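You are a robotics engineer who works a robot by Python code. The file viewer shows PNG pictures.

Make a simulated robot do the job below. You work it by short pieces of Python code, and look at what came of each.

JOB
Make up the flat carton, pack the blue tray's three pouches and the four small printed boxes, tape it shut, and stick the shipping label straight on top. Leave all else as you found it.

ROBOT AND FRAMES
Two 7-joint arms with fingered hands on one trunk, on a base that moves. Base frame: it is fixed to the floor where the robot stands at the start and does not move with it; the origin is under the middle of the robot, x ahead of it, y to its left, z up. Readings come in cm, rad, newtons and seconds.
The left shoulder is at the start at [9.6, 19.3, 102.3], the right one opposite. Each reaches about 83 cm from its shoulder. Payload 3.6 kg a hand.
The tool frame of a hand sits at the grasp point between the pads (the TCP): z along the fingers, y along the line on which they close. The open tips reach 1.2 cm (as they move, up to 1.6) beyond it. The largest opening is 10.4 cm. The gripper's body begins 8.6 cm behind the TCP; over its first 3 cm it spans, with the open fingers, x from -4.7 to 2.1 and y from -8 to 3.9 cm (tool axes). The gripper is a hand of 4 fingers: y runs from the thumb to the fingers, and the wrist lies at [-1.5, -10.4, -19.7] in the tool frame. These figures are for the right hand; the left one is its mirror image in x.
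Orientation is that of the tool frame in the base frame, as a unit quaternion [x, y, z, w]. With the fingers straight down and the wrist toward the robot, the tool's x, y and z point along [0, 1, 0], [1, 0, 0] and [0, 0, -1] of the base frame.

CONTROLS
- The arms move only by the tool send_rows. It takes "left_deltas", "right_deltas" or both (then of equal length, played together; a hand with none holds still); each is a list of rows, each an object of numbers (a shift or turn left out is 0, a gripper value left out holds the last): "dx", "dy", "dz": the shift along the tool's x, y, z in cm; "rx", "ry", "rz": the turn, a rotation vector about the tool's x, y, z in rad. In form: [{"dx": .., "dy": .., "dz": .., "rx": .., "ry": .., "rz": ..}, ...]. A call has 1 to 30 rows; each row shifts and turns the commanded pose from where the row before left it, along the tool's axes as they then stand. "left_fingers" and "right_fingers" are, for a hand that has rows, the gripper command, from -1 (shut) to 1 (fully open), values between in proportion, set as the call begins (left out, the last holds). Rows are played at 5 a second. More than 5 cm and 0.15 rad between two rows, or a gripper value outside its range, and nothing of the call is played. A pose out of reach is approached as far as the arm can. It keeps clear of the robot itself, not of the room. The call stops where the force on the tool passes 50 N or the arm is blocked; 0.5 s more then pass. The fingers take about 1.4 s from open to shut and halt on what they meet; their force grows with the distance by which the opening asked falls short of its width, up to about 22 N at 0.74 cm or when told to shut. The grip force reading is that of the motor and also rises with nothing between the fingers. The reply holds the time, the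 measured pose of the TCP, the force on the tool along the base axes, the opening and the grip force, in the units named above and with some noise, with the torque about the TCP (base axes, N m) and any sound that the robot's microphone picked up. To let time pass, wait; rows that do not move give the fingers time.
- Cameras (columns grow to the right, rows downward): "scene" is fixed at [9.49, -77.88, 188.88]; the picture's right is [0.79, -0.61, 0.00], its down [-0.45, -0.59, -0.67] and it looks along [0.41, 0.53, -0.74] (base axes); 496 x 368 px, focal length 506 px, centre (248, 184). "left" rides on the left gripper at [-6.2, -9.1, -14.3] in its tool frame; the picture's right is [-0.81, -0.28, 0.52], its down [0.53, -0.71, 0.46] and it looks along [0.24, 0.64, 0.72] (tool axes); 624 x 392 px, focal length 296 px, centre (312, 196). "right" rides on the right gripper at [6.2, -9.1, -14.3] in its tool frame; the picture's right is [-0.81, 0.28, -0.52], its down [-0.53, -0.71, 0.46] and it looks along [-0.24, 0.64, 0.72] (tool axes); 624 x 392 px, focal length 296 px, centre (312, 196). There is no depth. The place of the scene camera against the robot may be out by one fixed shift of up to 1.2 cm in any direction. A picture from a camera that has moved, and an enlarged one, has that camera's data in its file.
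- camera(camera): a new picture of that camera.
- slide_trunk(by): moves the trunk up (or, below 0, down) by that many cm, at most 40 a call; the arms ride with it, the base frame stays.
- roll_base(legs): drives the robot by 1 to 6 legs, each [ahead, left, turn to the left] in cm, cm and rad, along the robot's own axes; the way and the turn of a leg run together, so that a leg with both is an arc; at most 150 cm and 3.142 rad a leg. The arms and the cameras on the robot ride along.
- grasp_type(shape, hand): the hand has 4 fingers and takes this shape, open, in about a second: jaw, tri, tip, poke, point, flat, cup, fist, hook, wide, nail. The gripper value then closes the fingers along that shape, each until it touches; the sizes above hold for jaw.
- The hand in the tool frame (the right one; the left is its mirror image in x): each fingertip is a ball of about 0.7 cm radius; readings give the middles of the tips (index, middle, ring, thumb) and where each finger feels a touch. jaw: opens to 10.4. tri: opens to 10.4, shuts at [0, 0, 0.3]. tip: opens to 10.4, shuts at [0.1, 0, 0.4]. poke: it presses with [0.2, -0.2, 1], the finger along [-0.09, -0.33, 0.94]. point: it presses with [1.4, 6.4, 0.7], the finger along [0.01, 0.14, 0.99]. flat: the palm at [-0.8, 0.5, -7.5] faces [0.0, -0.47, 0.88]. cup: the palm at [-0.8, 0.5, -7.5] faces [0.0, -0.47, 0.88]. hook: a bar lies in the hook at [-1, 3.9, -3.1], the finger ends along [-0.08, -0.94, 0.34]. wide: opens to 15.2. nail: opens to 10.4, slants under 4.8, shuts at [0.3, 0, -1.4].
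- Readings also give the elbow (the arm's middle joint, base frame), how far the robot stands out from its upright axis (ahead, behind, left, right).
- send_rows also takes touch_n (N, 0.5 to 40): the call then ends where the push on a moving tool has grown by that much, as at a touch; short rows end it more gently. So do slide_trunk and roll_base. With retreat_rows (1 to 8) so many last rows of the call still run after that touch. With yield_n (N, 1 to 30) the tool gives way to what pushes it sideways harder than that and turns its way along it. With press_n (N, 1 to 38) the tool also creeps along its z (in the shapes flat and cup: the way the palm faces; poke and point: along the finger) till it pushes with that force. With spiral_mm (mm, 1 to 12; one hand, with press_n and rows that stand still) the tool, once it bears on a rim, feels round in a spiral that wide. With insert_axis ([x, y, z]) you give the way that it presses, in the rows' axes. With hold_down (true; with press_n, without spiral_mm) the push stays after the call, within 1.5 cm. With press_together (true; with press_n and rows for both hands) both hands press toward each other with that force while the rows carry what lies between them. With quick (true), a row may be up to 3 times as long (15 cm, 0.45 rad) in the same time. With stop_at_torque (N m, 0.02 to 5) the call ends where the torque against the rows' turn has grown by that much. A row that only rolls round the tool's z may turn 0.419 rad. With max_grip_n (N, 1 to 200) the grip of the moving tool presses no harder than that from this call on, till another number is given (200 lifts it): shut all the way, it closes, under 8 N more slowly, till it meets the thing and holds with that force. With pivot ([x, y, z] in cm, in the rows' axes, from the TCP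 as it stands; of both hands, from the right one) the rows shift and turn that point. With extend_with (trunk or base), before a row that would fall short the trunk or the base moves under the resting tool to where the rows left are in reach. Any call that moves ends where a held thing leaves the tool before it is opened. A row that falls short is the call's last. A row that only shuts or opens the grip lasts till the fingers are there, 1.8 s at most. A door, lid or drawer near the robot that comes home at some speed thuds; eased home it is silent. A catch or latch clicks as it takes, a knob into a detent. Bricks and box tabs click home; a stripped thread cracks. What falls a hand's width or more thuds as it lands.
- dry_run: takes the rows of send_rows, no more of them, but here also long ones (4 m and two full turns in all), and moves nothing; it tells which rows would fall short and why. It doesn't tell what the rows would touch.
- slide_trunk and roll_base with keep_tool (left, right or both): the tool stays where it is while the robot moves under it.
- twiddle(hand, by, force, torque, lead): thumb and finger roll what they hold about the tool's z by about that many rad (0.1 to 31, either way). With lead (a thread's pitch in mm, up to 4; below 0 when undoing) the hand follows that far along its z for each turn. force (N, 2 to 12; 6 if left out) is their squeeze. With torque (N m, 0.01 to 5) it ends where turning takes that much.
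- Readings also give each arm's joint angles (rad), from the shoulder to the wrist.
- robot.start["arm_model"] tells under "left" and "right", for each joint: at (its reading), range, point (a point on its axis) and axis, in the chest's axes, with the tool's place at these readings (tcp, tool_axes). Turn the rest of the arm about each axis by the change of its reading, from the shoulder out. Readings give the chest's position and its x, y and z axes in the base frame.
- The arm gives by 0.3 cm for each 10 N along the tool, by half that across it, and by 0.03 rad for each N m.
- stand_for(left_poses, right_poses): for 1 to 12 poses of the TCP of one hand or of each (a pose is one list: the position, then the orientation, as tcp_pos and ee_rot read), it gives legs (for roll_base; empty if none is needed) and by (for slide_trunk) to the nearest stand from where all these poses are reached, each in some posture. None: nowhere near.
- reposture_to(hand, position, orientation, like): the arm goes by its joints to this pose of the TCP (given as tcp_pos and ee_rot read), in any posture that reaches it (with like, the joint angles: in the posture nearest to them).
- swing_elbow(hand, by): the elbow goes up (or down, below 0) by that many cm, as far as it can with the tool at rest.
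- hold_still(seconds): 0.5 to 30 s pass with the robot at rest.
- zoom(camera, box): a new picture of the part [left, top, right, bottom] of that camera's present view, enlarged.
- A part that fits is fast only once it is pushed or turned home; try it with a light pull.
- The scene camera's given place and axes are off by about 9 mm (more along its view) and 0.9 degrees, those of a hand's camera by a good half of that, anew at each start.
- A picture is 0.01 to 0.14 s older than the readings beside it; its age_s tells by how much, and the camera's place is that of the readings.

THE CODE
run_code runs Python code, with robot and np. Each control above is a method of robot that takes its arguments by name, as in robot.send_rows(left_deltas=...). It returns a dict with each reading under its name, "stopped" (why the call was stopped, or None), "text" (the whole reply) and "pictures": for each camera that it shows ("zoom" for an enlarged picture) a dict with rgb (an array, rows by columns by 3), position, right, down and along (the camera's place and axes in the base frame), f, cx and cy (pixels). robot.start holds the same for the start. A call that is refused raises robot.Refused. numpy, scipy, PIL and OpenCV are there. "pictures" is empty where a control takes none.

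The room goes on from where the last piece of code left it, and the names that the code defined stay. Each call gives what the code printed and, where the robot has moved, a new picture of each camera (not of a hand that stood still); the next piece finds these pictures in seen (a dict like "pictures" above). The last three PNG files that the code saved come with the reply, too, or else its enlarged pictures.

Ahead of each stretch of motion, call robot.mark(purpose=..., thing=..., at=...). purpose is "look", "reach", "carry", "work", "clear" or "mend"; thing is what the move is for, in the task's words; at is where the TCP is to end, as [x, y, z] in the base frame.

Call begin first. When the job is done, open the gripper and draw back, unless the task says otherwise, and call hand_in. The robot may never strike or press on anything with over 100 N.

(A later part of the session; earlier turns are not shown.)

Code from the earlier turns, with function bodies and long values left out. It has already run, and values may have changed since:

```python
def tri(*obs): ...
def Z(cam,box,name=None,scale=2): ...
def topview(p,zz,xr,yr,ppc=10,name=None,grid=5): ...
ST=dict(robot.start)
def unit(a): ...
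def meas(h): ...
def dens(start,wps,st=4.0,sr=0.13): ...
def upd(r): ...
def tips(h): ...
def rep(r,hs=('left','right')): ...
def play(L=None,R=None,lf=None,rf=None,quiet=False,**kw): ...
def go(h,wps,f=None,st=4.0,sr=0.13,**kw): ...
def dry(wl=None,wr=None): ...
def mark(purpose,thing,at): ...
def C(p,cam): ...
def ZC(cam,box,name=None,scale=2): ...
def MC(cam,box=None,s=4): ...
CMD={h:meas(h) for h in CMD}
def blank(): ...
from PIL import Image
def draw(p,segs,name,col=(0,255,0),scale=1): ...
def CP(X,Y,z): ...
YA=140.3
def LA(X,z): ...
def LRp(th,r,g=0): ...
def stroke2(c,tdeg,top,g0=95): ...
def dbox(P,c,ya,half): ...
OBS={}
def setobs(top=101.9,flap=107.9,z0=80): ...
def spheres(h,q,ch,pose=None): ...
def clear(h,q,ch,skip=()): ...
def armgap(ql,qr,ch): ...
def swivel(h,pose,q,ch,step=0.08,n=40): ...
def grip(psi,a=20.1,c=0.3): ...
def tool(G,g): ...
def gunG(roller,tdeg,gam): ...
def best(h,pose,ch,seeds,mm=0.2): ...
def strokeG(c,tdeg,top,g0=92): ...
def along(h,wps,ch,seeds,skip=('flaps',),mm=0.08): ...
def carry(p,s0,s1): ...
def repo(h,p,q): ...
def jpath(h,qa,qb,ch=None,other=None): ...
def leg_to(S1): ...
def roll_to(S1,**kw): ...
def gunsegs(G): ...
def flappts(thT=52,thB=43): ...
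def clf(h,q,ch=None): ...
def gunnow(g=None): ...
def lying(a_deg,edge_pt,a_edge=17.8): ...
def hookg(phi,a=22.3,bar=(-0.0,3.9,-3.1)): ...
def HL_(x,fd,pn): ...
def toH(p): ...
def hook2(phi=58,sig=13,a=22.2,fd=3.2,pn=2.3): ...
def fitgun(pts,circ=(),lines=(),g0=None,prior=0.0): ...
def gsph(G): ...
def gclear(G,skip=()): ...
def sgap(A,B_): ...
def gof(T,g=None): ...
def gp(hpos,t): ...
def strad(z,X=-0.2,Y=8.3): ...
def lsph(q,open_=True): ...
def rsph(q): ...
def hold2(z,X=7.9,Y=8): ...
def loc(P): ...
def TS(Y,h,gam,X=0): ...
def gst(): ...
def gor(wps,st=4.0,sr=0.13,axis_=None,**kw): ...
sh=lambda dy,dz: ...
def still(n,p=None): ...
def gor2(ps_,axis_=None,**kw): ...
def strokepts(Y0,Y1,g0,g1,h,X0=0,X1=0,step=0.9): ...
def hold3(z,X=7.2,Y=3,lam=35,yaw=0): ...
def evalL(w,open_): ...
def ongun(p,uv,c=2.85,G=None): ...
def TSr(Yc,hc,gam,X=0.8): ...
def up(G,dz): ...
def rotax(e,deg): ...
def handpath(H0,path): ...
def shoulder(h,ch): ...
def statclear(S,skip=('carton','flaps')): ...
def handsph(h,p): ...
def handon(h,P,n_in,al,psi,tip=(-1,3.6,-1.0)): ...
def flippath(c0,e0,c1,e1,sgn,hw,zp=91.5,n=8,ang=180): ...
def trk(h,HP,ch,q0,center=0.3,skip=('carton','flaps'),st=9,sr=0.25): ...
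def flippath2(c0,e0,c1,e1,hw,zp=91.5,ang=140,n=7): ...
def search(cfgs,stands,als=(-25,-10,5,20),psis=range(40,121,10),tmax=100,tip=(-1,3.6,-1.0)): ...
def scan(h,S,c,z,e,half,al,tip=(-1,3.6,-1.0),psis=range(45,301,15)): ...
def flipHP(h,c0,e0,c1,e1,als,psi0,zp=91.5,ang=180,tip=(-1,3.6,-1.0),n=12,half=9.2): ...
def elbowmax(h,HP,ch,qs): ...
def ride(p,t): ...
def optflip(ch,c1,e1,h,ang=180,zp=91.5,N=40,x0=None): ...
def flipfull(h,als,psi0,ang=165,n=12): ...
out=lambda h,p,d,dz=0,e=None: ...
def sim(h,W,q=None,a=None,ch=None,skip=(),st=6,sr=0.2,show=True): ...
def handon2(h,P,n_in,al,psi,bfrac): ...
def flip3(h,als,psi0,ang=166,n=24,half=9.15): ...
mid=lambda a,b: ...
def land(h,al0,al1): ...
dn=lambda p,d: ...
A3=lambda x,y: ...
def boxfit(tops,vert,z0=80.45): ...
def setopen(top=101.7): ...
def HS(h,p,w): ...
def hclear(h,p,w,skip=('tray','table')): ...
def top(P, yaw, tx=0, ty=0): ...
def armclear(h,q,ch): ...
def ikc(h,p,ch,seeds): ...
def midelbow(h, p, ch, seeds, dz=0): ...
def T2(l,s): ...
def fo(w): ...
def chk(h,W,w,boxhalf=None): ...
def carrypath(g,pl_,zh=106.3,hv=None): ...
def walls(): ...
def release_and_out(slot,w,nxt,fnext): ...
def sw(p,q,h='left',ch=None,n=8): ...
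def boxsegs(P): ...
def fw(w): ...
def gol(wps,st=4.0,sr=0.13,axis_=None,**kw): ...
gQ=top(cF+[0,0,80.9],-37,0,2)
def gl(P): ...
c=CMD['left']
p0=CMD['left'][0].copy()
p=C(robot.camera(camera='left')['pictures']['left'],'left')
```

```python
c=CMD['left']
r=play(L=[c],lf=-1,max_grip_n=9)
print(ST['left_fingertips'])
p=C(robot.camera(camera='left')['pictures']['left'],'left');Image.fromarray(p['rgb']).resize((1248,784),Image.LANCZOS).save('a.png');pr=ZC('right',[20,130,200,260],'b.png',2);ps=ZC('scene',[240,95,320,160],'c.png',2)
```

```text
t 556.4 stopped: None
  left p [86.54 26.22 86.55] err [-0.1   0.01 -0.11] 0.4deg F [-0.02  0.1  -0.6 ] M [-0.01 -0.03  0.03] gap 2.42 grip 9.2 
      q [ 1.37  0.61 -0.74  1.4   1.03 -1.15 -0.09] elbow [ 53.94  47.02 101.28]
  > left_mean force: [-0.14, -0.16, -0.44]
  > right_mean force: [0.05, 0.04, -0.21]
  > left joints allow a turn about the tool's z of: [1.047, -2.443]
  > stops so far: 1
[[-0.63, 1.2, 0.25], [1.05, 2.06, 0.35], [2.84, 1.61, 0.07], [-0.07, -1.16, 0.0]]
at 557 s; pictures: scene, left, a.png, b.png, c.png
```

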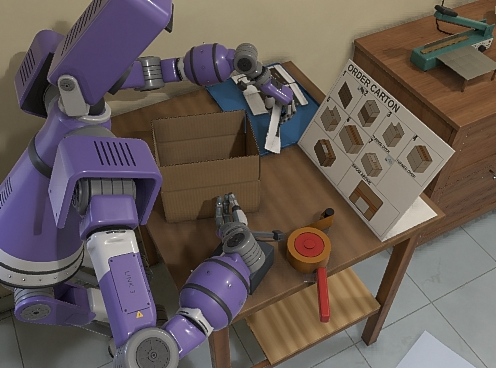

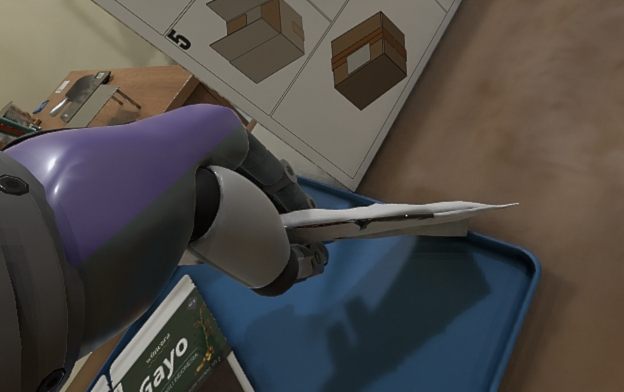

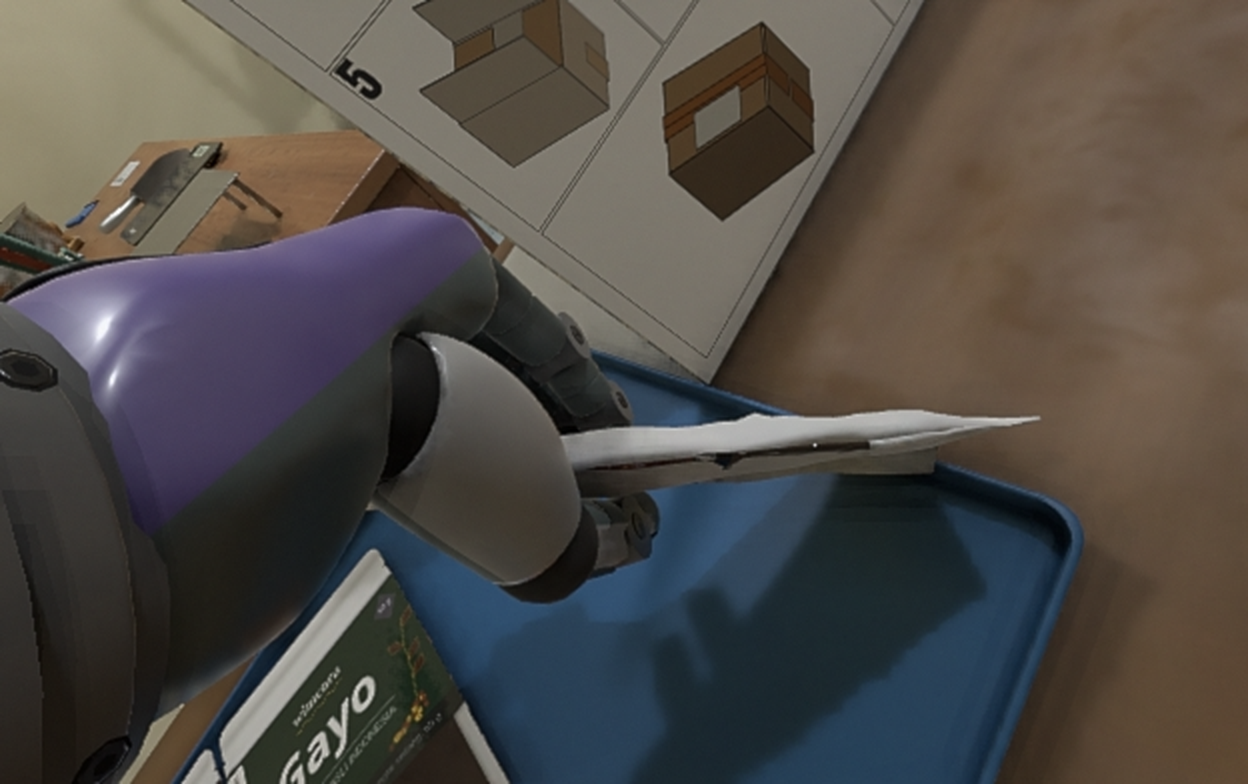

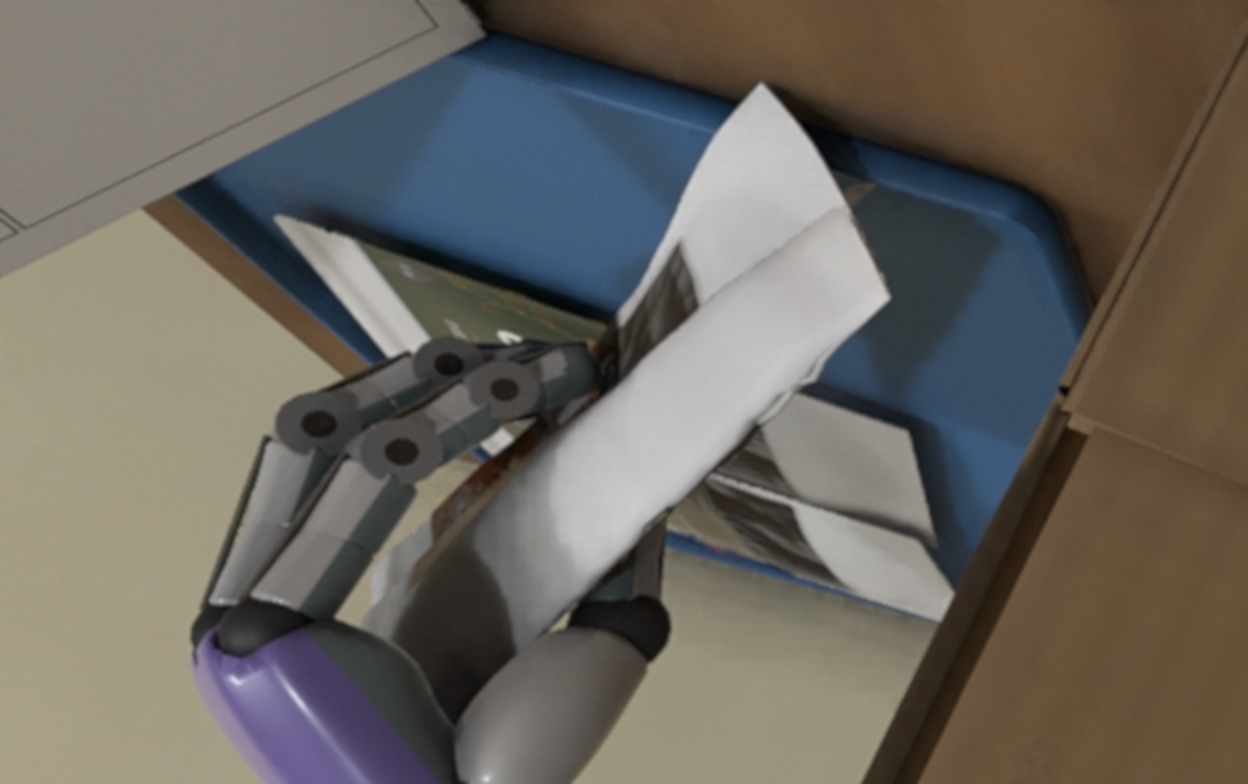

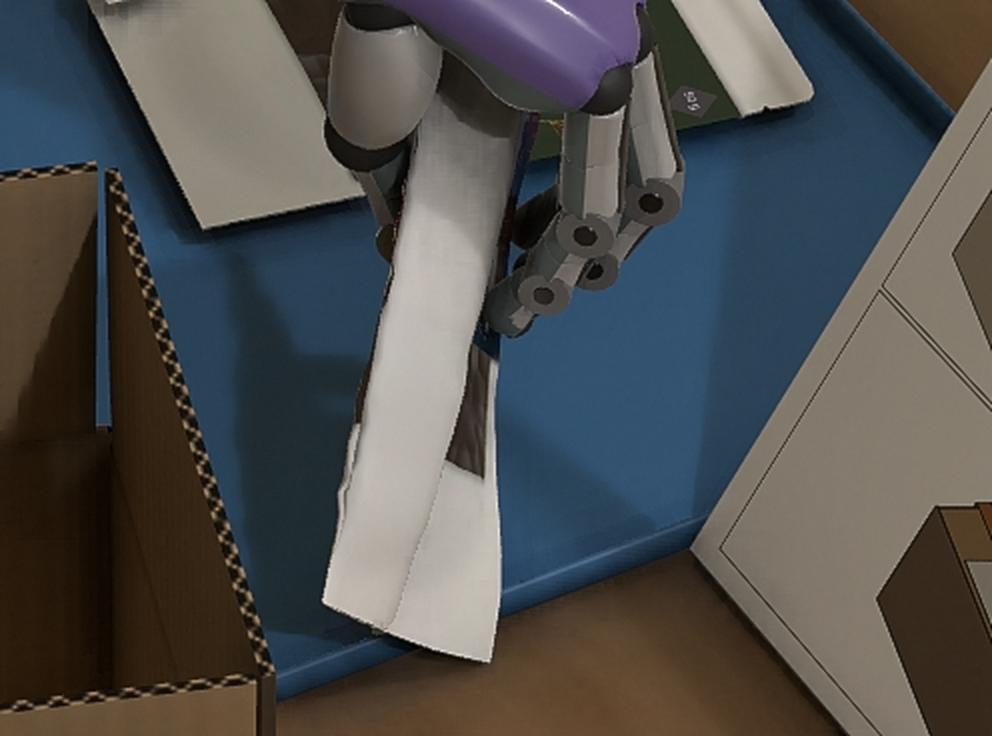

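```python
p0=CMD['left'][0].copy()
u1=top(p0+[-1,0.5,8.5],-50,0,10)
d=dry([u1])
r=go('left',[(p0+[0,0,2],gQ[1]),u1],st=1.8,sr=0.08)
print(ST['left_fingertips'])
p=C(robot.camera(camera='left')['pictures']['left'],'left');Image.fromarray(p['rgb']).resize((1248,784),Image.LANCZOS).save('a.png');pr=ZC('right',[0,130,240,330],'b.png',2);ps=ZC('scene',[220,65,330,160],'c.png',2)
```

```text
every row is in reach
left fingertips at the last pose, as now bent (base frame): [[88.7, 11.0, 95.0], [90.3, 11.3, 94.6], [91.7, 12.6, 94.5], [88.4, 12.6, 95.1]]
t 559.1 stopped: None
  left p [85.51 26.71 95.13] err [-0.13 -0.   -0.03] 0.1deg F [ 0.2  -0.57 -1.  ] M [ 0.01 -0.04  0.01] gap 0.66 grip 8.9 
      q [ 1.54  0.59 -0.66  1.26  1.34 -1.41 -0.35] elbow [ 56.3   46.51 105.58]
  > left joints allow a turn about the tool's z of: [0.698, -2.618]
  > stops so far: 1
[[-0.66, 0.77, 0.43], [0.98, 0.89, 0.28], [2.78, 0.61, 0.01], [-0.11, -0.71, 0.17]]
at 559 s; pictures: scene, left, a.png, b.png, c.png
```

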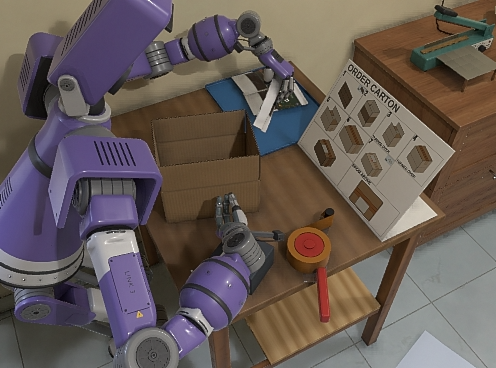

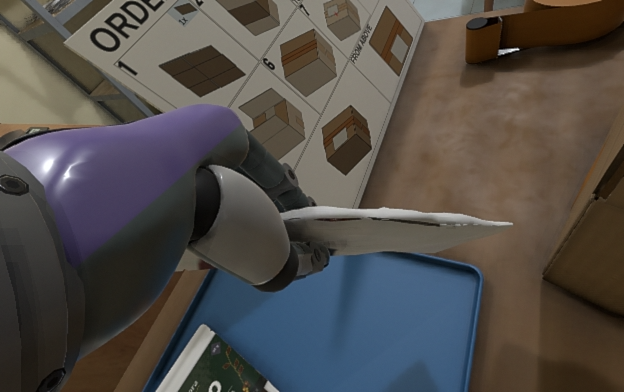

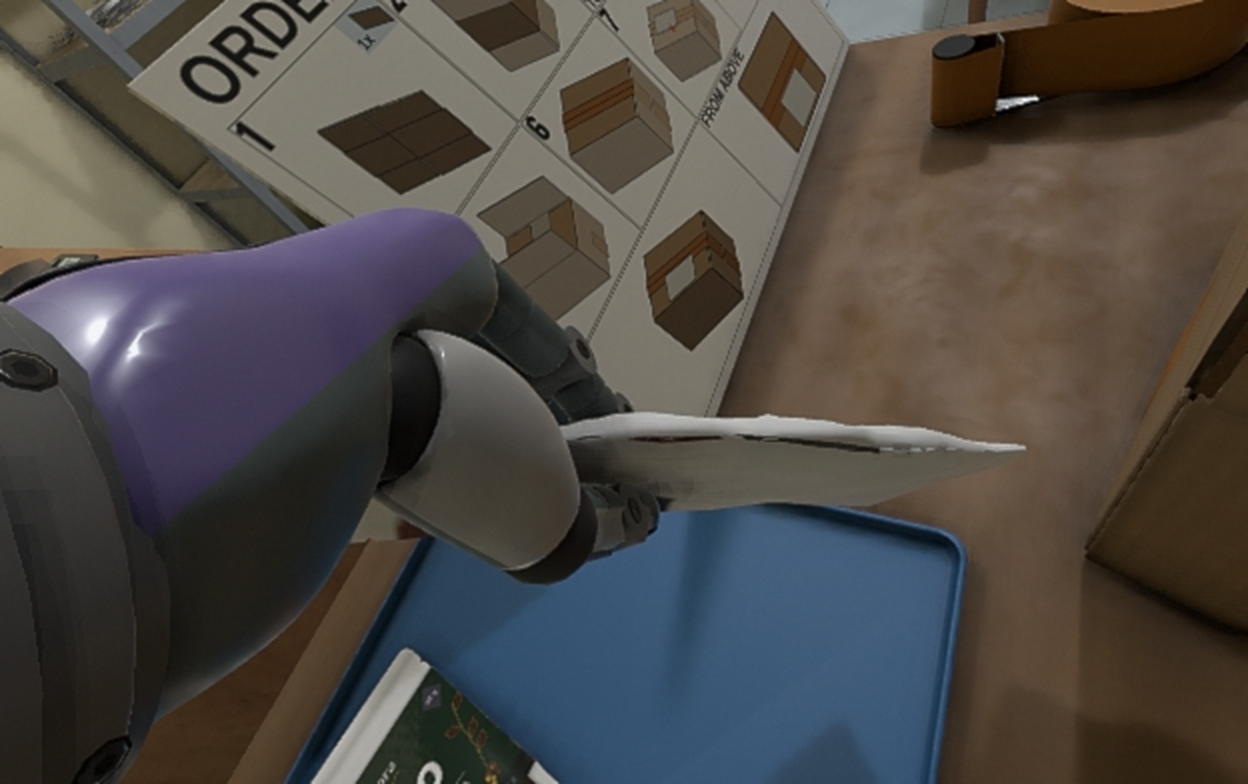

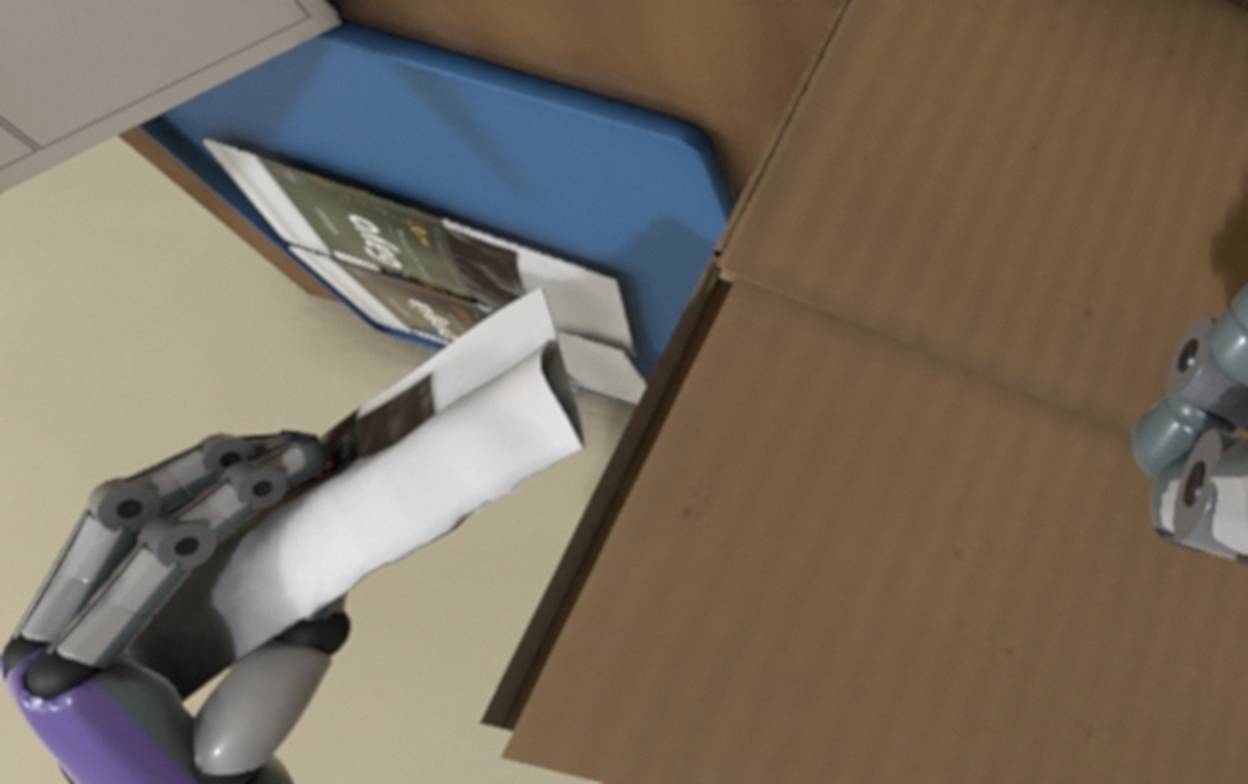

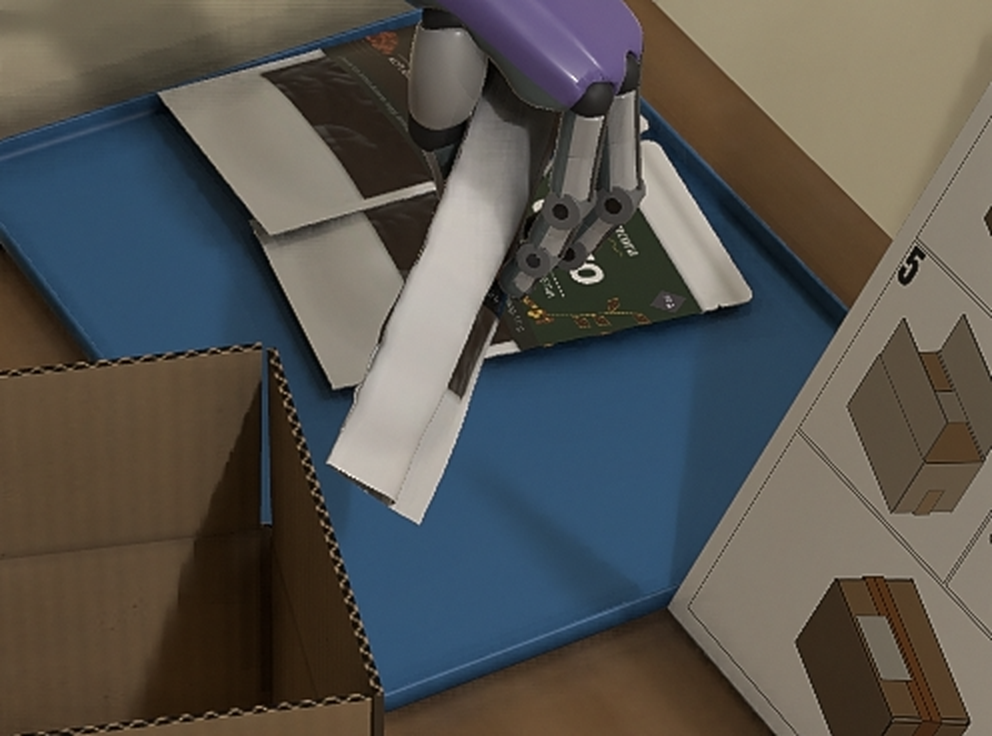

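```python
m=meas('left');p2=dict(p);p2['f']*=2;p2['cx']*=2;p2['cy']*=2
E=[tri((p2,1025,448),(pr,582,447),(ps,328,462)),tri((pr,541,290),(ps,420,524))]
E=[m[1].T@(e[0]-m[0]) for e in E];print(E)
ax=unit(np.array([0,0,0.3])-E[1]);PP=np.array(E+[e+19*ax for e in E]+[E[1]+9*ax]);print(PP)
def loadclear(PP,W,a=None):
    a=a or CMD['left']
    for w in W:
        b=min((round(float(dbox(PP@q[1].T+q[0],*o).min()),1),k) for q in dens(a,[w],2,0.1) for k,o in OBS.items() if k not in('tray','table'));a=w
        Q=np.array([loc(x) for x in PP@w[1].T+w[0]]);print('   load',b,Q.min(0),Q.max(0))
yp=YA-270
slotP=top(CP(-0.5,0.5,87.0),yp,14,16)
W=[top((83.5,25,107.5),-70,-4,6),top((72,18.5,109),-95,0,8),top(CP(-0.5,0,107),yp,6,12),top(CP(-1,0.5,97),yp,12,15),slotP]
chk('left',W,1);loadclear(PP,W);d=dry(W);blank()
```

```text
[array([-10.42,  -2.84,   4.13]), array([-6.35, -0.34,  8.48])]
[[-10.42  -2.84   4.13]
 [ -6.35  -0.34   8.48]
 [  1.23  -2.21 -10.86]
 [  5.3    0.28  -6.52]
 [ -0.83  -0.04   1.37]]
   [ 84.  25. 108.] m 0.68 arm (5.9, 'wall') hand (4.0, 'card', 5) load 99.0 [57.0, 49.0, 121.0]
   [ 72.  18. 109.] m 0.6 arm (6.7, 'wall') hand (6.4, 'wF', 9) load 99.0 [57.0, 49.0, 123.0]
   [ 57.  15. 107.] m 0.54 arm (7.1, 'wall') hand (5.4, 'wF', 6) load 99.0 [57.0, 48.0, 123.0]
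   [57. 14. 97.] m 0.5 arm (8.7, 'wall') hand (2.6, 'wR', 2) load 99.0 [59.0, 46.0, 118.0]
   [57. 15. 87.] m 0.51 arm (1.8, 'wL') hand (1.4, 'wL', 17) load 99.0 [59.0, 46.0, 112.0]
   load (3.5, 'wF') [ 13.24 -25.58  99.73] [ 22.11 -11.17 118.  ]
   load (-0.1, 'wL') [  6.52 -18.56 101.49] [ 10.98  -1.29 119.59]
   load (2.5, 'wL') [ -1.33  -6.54 100.1 ] [  2.52  11.05 117.55]
   load (1.0, 'wN') [-2.3  -6.3  90.67] [  2.04  11.64 107.41]
   load (0.9, 'wN') [-1.94 -6.39 80.87] [ 2.52 11.66 97.34]
every row is in reach
left fingertips at the last pose, as now bent (base frame): [[57.4, 4.9, 86.4], [58.8, 4.1, 86.1], [60.5, 3.7, 86.0], [58.6, 5.9, 86.9]]
at 559 s; pictures: scene, x.png
```

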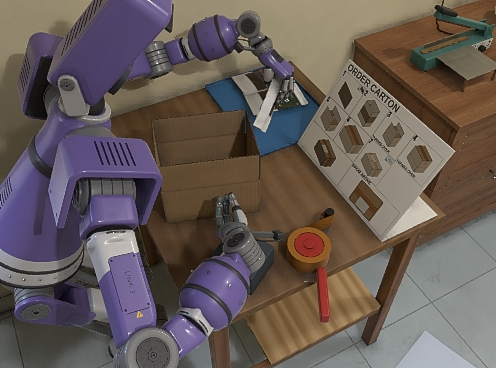

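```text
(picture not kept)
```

```python
slotP=top(CP(1.0,-0.8,85.6),yp,18,16)
W=[top((83.5,24,108.5),-72,-5,6),top((73,16,111.5),-98,-2,10),top(CP(-0.5,-0.8,109),yp,5,13),top(CP(0,-0.8,96),yp,14,16)]
chk('left',W+[slotP],1);loadclear(PP,W+[slotP]);d=dry(W+[slotP])
if 'every row is in reach' in d['text']:
    r=go('left',W,st=3.0,sr=0.09)
    p=C(robot.camera(camera='left')['pictures']['left'],'left');draw(p,walls(),'a.png',scale=2);ps=ZC('scene',[130,60,300,230],'b.png',2)
```

```text
[ 84.  24. 108.] m 0.66 arm (6.0, 'wall') hand (3.6, 'card', 7) load 99.0 [57.0, 49.0, 122.0]
   [ 73.  16. 112.] m 0.53 arm (8.3, 'wall') hand (7.9, 'card', 6) load 99.0 [59.0, 45.0, 124.0]
   [ 58.  14. 109.] m 0.52 arm (8.7, 'wall') hand (7.2, 'wF', 6) load 99.0 [58.0, 48.0, 123.0]
   [58. 15. 96.] m 0.56 arm (9.2, 'wall') hand (3.4, 'wR', 2) load 99.0 [59.0, 46.0, 117.0]
   [59. 16. 86.] m 0.58 arm (0.9, 'wL') hand (0.5, 'wL', 17) load 99.0 [59.0, 45.0, 112.0]
   load (3.2, 'wF') [ 12.54 -26.   100.73] [ 21.17 -11.38 118.94]
   load (0.5, 'wF') [  4.59 -20.57 104.25] [  9.3   -3.03 121.9 ]
   load (4.8, 'wL') [ -1.23  -7.43 102.22] [  2.47  10.28 119.46]
   load (2.2, 'wN') [-1.44 -7.69 89.87] [  3.02  10.36 106.34]
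   load (2.2, 'wN') [-0.75 -7.69 79.62] [ 4.04 10.36 95.89]
every row is in reach
left fingertips at the last pose, as now bent (base frame): [[59.3, 5.6, 85.0], [60.7, 4.8, 84.6], [62.4, 4.4, 84.6], [60.5, 6.5, 85.6]]
t 564.8 stopped: None
  left p [58.02 14.81 95.79] err [-0.16 -0.08 -0.21] 0.2deg F [-0.08 -0.12 -1.3 ] M [-0.01 -0.01  0.  ] gap 0.43 grip 9.0 
      q [ 1.65  0.52 -1.09  1.95  1.73 -1.68 -0.33] elbow [ 58.2   43.66 106.83]
  > left joints allow a turn about the tool's z of: [2.618, -3.665]
  > stops so far: 1
at 565 s; pictures: scene, left, a.png, b.png
```

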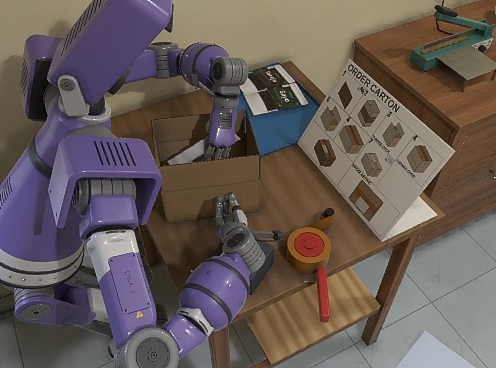

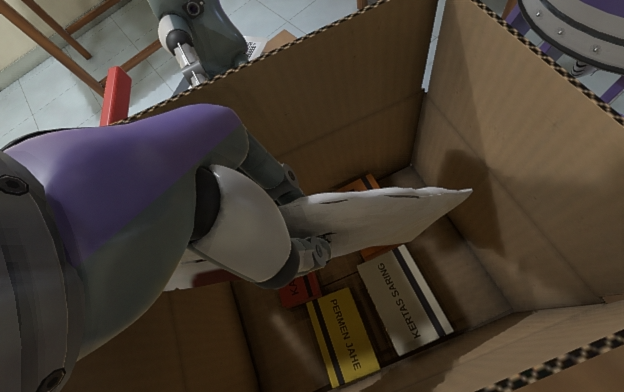

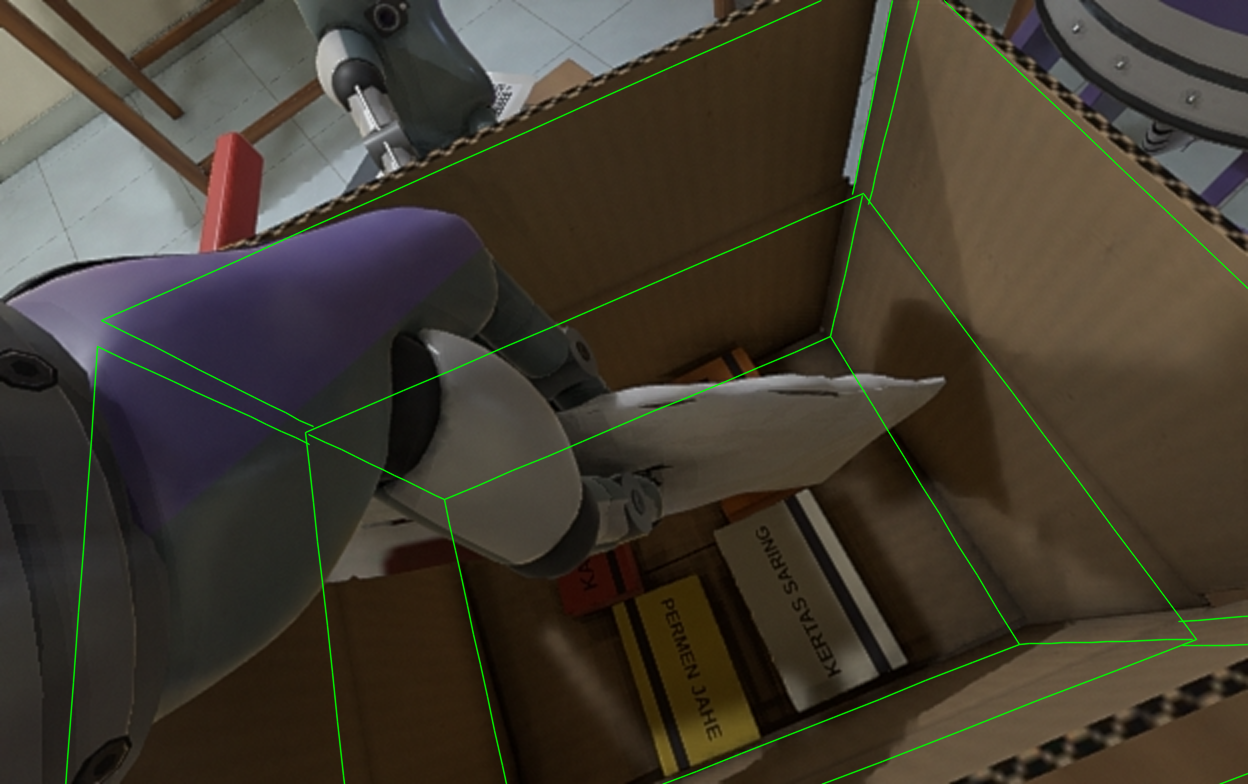

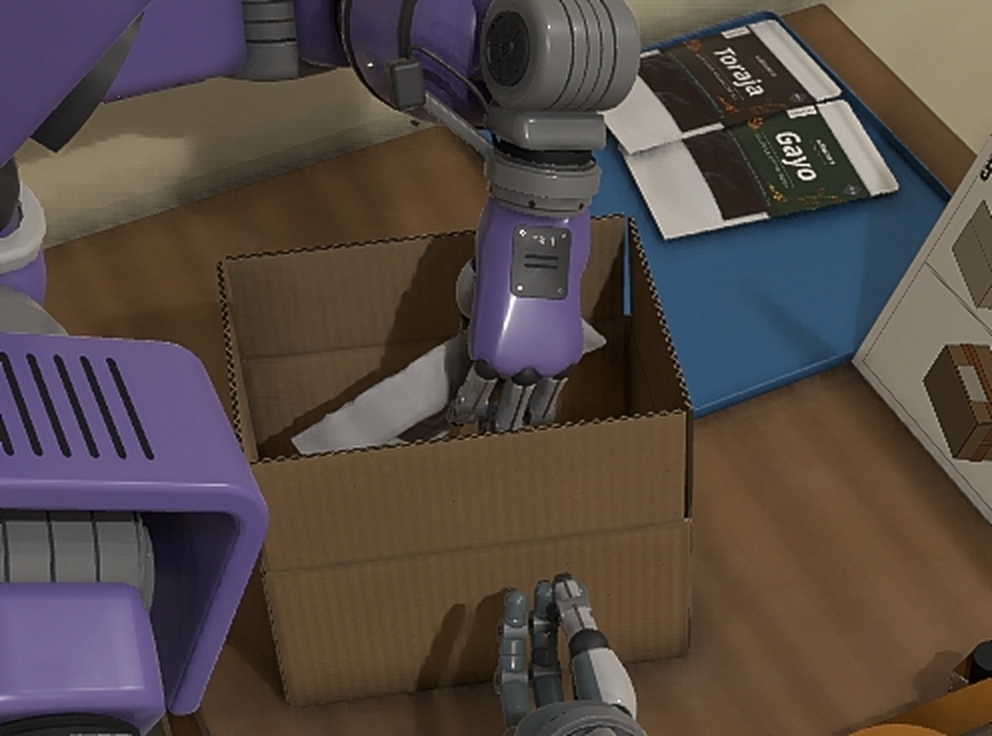

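```python
slotP=top(CP(0.0,-0.8,85.8),yp,18,16)
r=upd(robot.swing_elbow(hand='left',by=15));rep(r,['left'])
r=go('left',[(CP(0,-0.8,91),slotP[1])],st=2.5,quiet=True)
r=go('left',[slotP],st=1.2,touch_n=4)
p=C(robot.camera(camera='left')['pictures']['left'],'left');draw(p,walls(),'a.png',scale=2);ps=ZC('scene',[130,60,300,230],'b.png',2)
```

```text
t 566.4 stopped: None
  left p [58.21 14.75 95.98] err [ 0.04 -0.14 -0.02] 0.2deg F [-0.08  1.1   0.5 ] M [-0.02 -0.01  0.02] gap 0.44 grip 8.7 
      q [ 2.27  0.58 -1.82  1.95  2.12 -1.16 -0.52] elbow [ 59.25  45.18 121.51]
  > stops so far: 1
t 570.1 stopped: None
  left p [58.16 14.91 85.55] err [-0.02  0.02 -0.25] 0.2deg F [-0.25  0.26 -0.1 ] M [0.04 0.04 0.03] gap 0.39 grip 9.3 
      q [ 2.12  0.49 -1.97  1.89  1.91 -1.02 -0.5 ] elbow [ 60.52  43.03 117.2 ]
  > left joints allow a turn about the tool's z of: [2.618, -2.967]
  > stops so far: 1
at 572 s; pictures: scene, left, a.png, b.png
```

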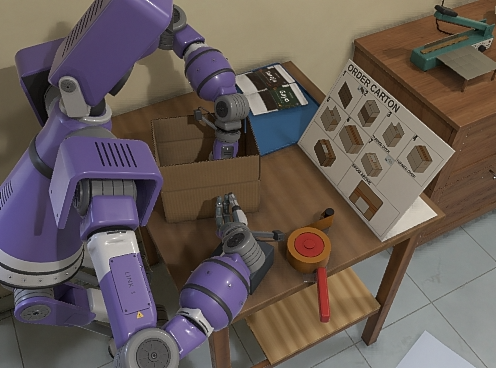

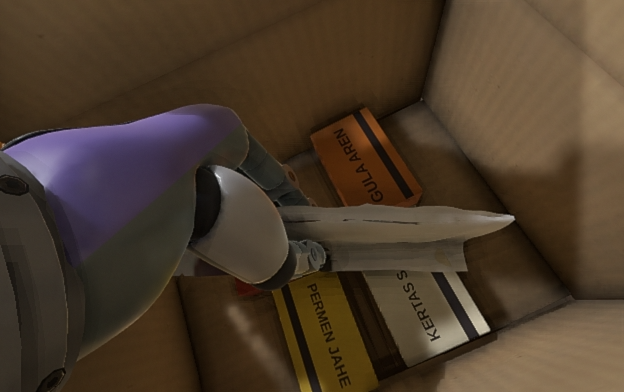

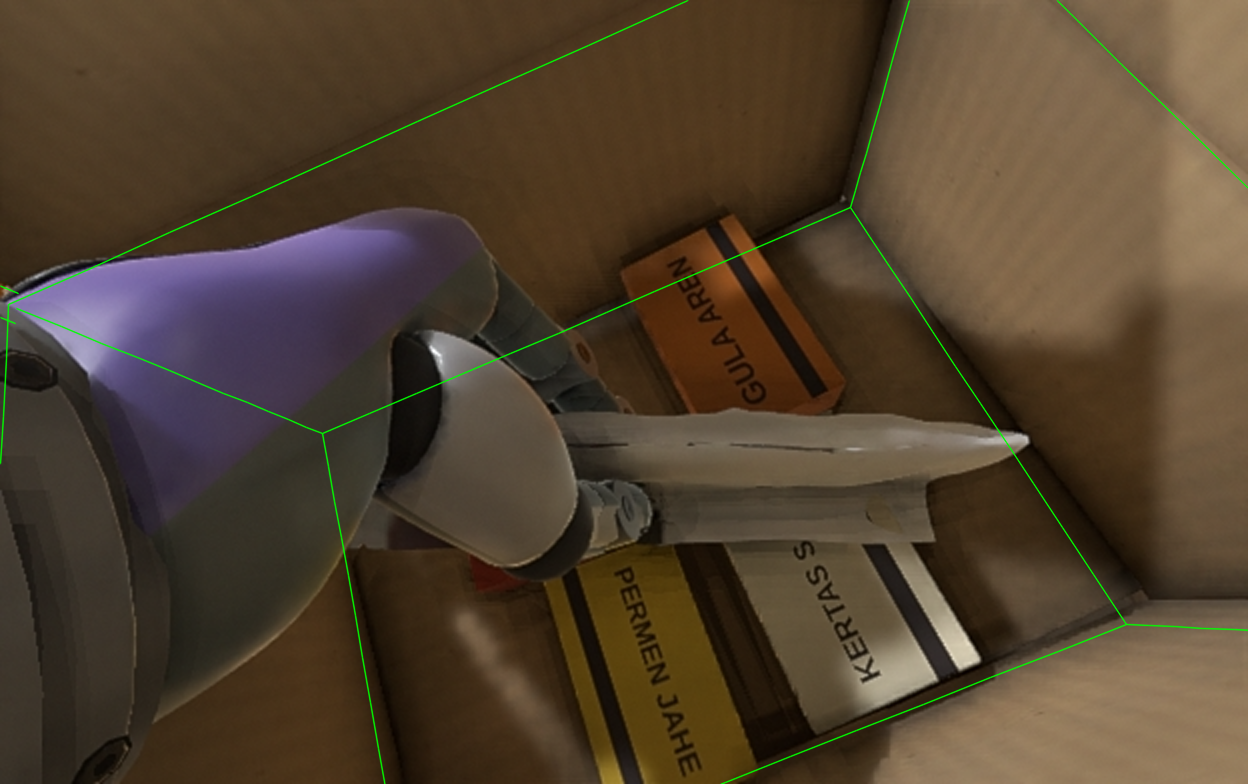

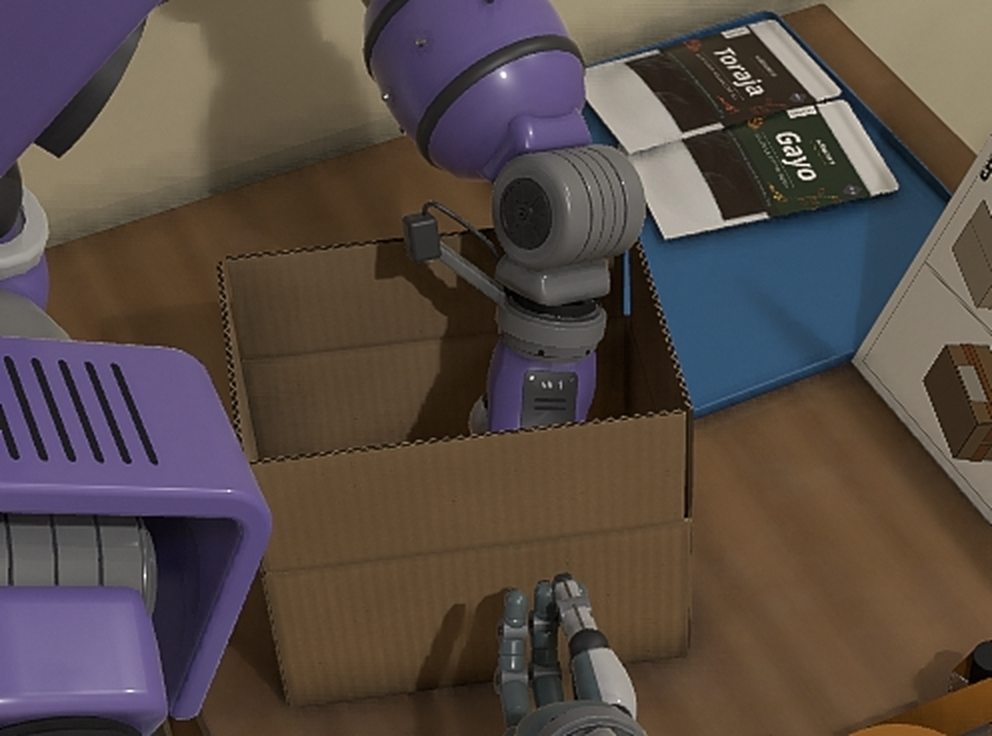

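```python
mark('clear','Flores pouch',CP(0.5,0,98))
r=play(L=[slotP],lf=fw(7.5),quiet=True)
p0_=C(robot.camera(camera='left')['pictures']['left'],'left');Image.fromarray(p0_['rgb']).resize((1248,784),Image.LANCZOS).save('b.png')
r=go('left',[(slotP[0]+[0,0,4],slotP[1]),top(CP(0.5,0,98),yp+5,13,8)],st=2.5)
p=MC('left',s=2);draw(p,walls(),'a.png')
```

```text
t 576.4 stopped: None
  left p [57.51 15.34 97.95] err [-0.09 -0.3  -0.05] 0.2deg F [-0.07  0.39 -0.9 ] M [ 0.02 -0.01 -0.02] gap 7.63 grip 0.1 
      q [ 2.33  0.67 -1.81  2.11  2.   -1.06 -0.39] elbow [ 57.39  47.77 123.7 ]
  > left joints allow a turn about the tool's z of: [2.967, -3.665]
  > stops so far: 1
at 576 s; pictures: scene, left, b.png, a.png
```

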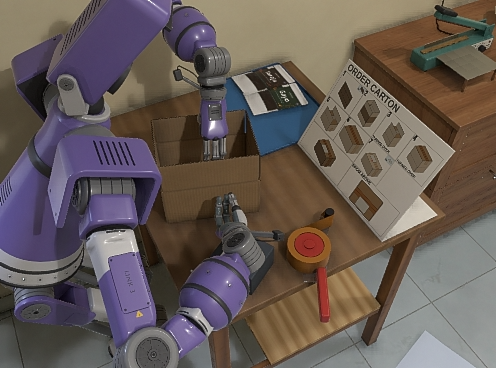

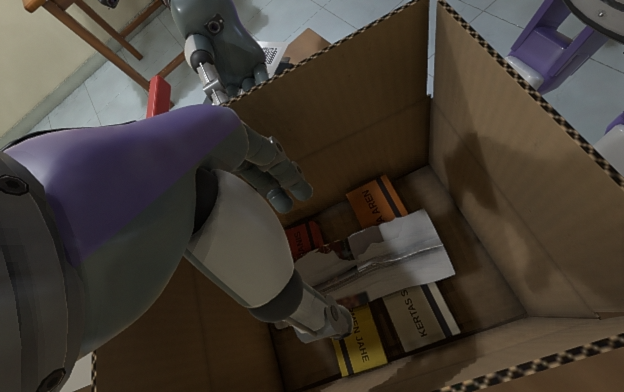

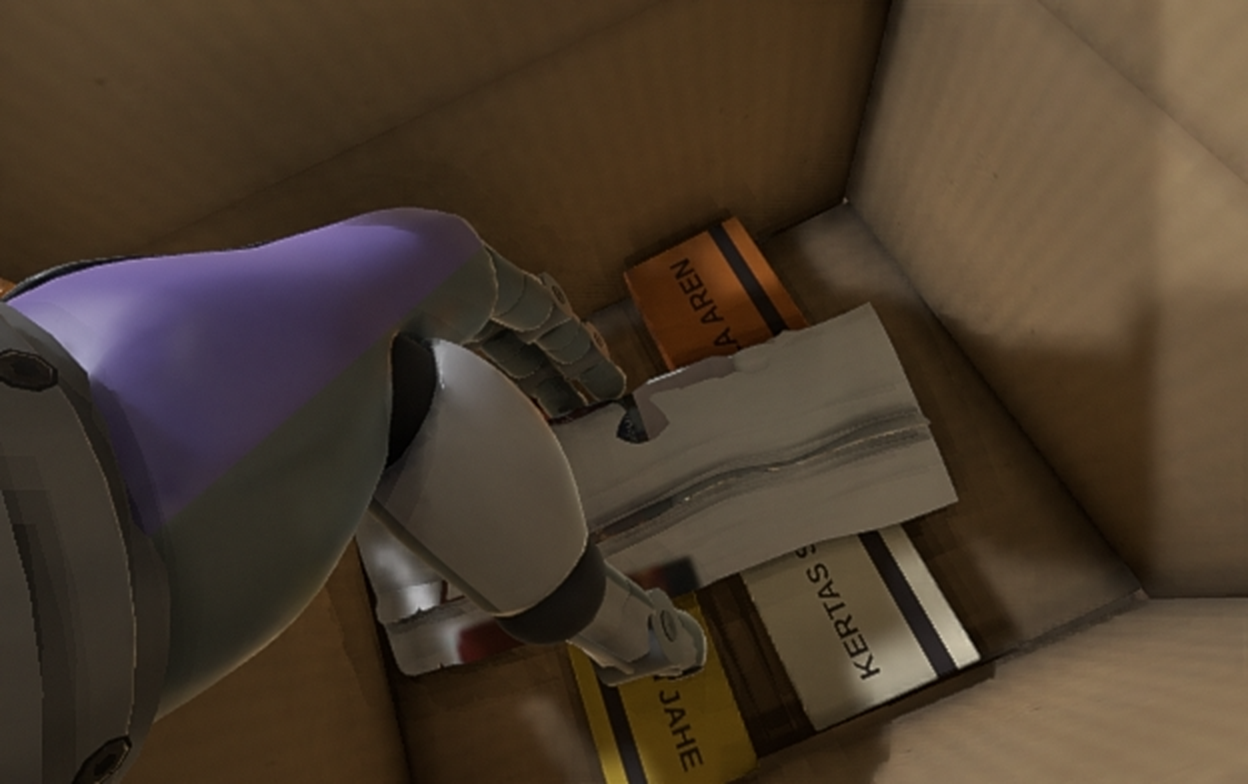

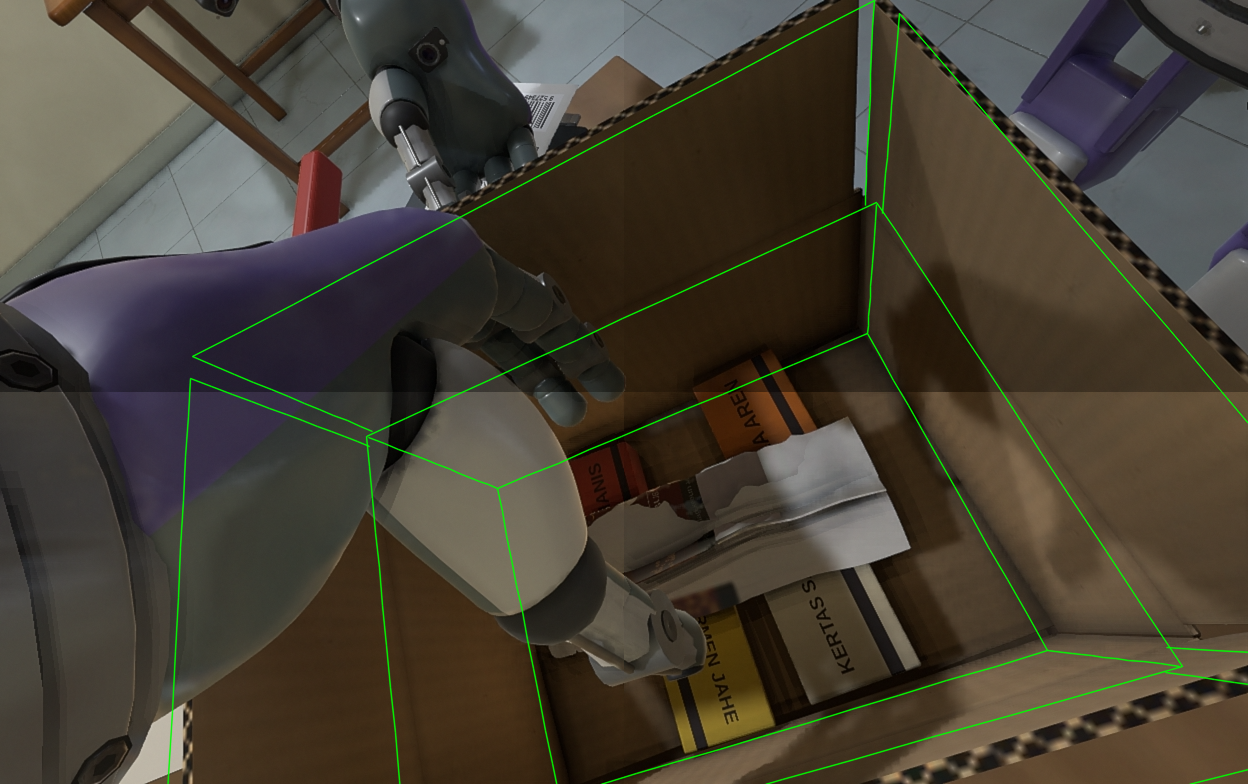

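```python
pS=MC('scene',[190,50,330,170],4);topview(pS,81.1,(72,110),(15,63),ppc=22,name='b.png')
```

```text
at 576 s; pictures: b.png
```

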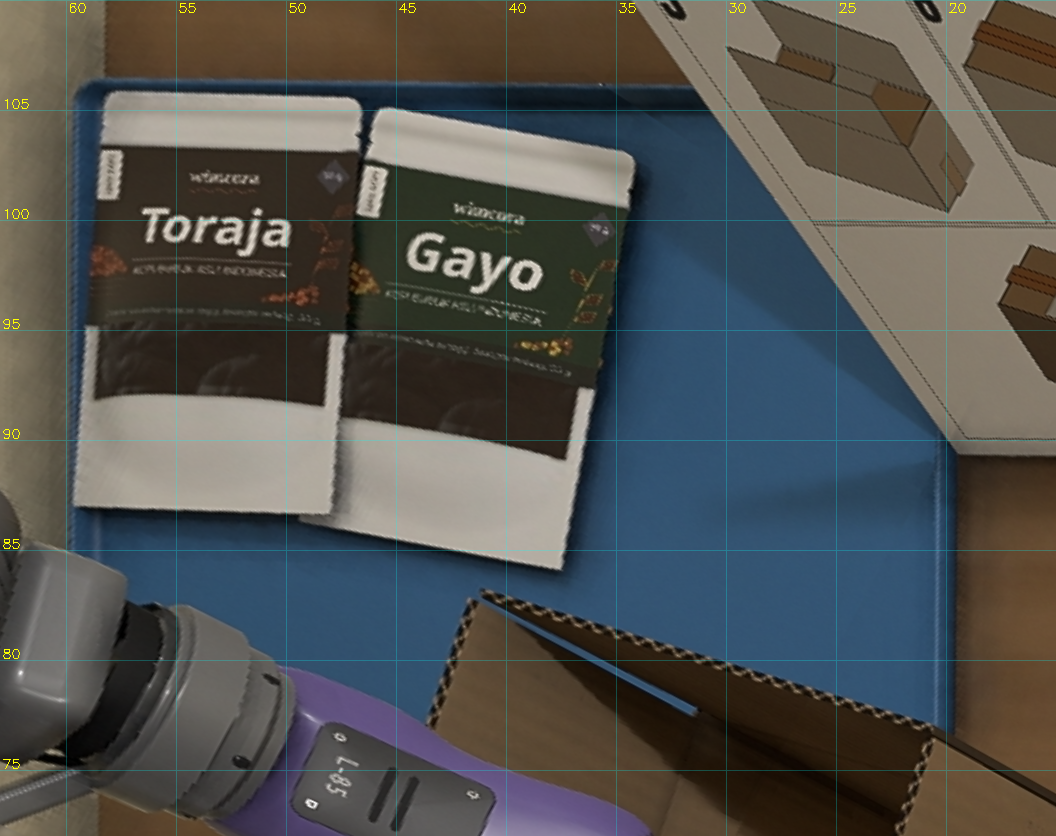

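```python
dG=top((89.8,42.2,82.0),-86,-2.5,-25)
hv=top(CP(1.0,-2,105.5),yp+8,8,3)
W=[hv,top((71,21,106),-95,2,-8),top((82,33,100),-88,-2,-20),(dG[0]+[-1.5,-1.5,8],dG[1]),(dG[0]+[0,0,1.8],dG[1])]
chk('left',W+[dG,top((82.8,30,82),-68,-2.5,-25)],5);d=dry(W+[dG,top((82.8,30,82),-68,-2.5,-25)]);blank()
```

```text
[ 60.  15. 106.] m 0.42 arm (6.4, 'wall') hand (3.6, 'wL', 9) load 99.0 [57.0, 50.0, 121.0]
   [ 71.  21. 106.] m 0.51 arm (2.5, 'wall') hand (3.2, 'wF', 6) load 99.0 [54.0, 54.0, 121.0]
   [ 82.  33. 100.] m 0.71 arm (-0.9, 'wall') hand (2.1, 'wF', 0) load 99.0 [51.0, 57.0, 118.0]
   [88. 41. 90.] m 0.69 arm (-0.7, 'wall') hand (4.9, 'wall', 17) load 99.0 [52.0, 55.0, 112.0]
   [90. 42. 84.] m 0.58 arm (2.2, 'wall') hand (3.4, 'wall', 17) load 99.0 [54.0, 52.0, 109.0]
   [90. 42. 82.] m 0.58 arm (3.0, 'wall') hand (3.4, 'wall', 17) load 99.0 [54.0, 52.0, 108.0]
   [83. 30. 82.] m 0.81 arm (0.7, 'wall') hand (7.3, 'card', 7) load 99.0 [51.0, 55.0, 108.0]
every row is in reach
left fingertips at the last pose, as now bent (base frame): [[87.2, 11.4, 81.5], [88.7, 11.7, 82.2], [89.9, 12.0, 83.2], [85.7, 20.3, 81.5]]
at 576 s; pictures: scene, x.png
```

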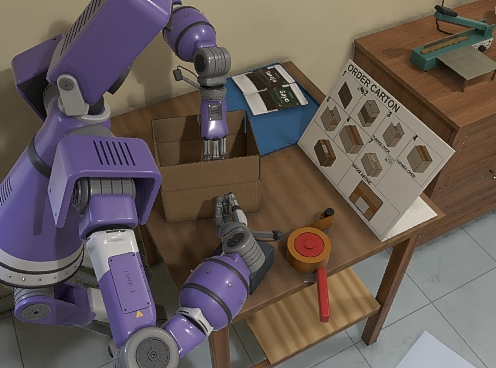

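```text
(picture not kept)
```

```python
dG=top((89.8,42.0,82.0),-62,-2.5,-12)
dG2=top((82.8,29.8,82),-44,-2.5,-12)
W=[hv,top((72,18,106),-92,4,0),top((83,27,101),-72,0,-5),(dG[0]+[-0.5,-3,8],dG[1]),(dG[0]+[0,0,1.8],dG[1])]
gG=top((84.8,30.6,80.6),-82,0,1)
chk('left',W+[dG,dG2,gG],5);d=dry(W+[dG,dG2,gG]);blank()
```

```text
[ 60.  15. 106.] m 0.42 arm (6.4, 'wall') hand (3.6, 'wL', 9) load 99.0 [57.0, 50.0, 121.0]
   [ 72.  18. 106.] m 0.56 arm (5.9, 'wall') hand (2.8, 'wF', 6) load 99.0 [57.0, 50.0, 121.0]
   [ 83.  27. 101.] m 0.72 arm (3.9, 'wall') hand (3.2, 'wF', 0) load 99.0 [55.0, 52.0, 118.0]
   [89. 39. 90.] m 0.91 arm (2.2, 'wall') hand (5.9, 'card', 7) load 99.0 [54.0, 54.0, 113.0]
   [90. 42. 84.] m 0.83 arm (2.9, 'wall') hand (5.6, 'wall', 17) load 99.0 [54.0, 53.0, 110.0]
   [90. 42. 82.] m 0.75 arm (3.9, 'wall') hand (5.6, 'wall', 17) load 99.0 [54.0, 52.0, 109.0]
   [83. 30. 82.] m 0.86 arm (1.6, 'wall') hand (7.1, 'wL', 18) load 99.0 [52.0, 54.0, 109.0]
   [85. 31. 81.] m 0.75 arm (2.6, 'wall') hand (5.9, 'card', 7) load 99.0 [58.0, 46.0, 108.0]
every row is in reach
left fingertips at the last pose, as now bent (base frame): [[87.9, 11.7, 80.1], [89.6, 11.5, 80.1], [91.2, 11.5, 80.5], [88.8, 20.7, 80.2]]
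at 576 s; pictures: scene, x.png
```

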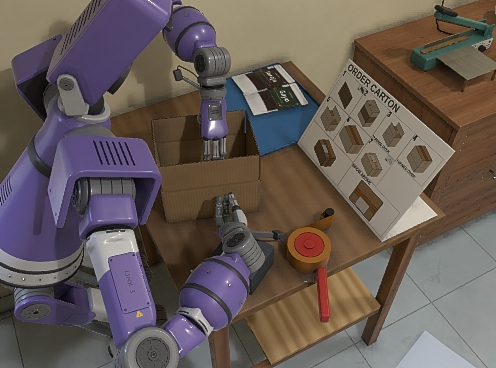

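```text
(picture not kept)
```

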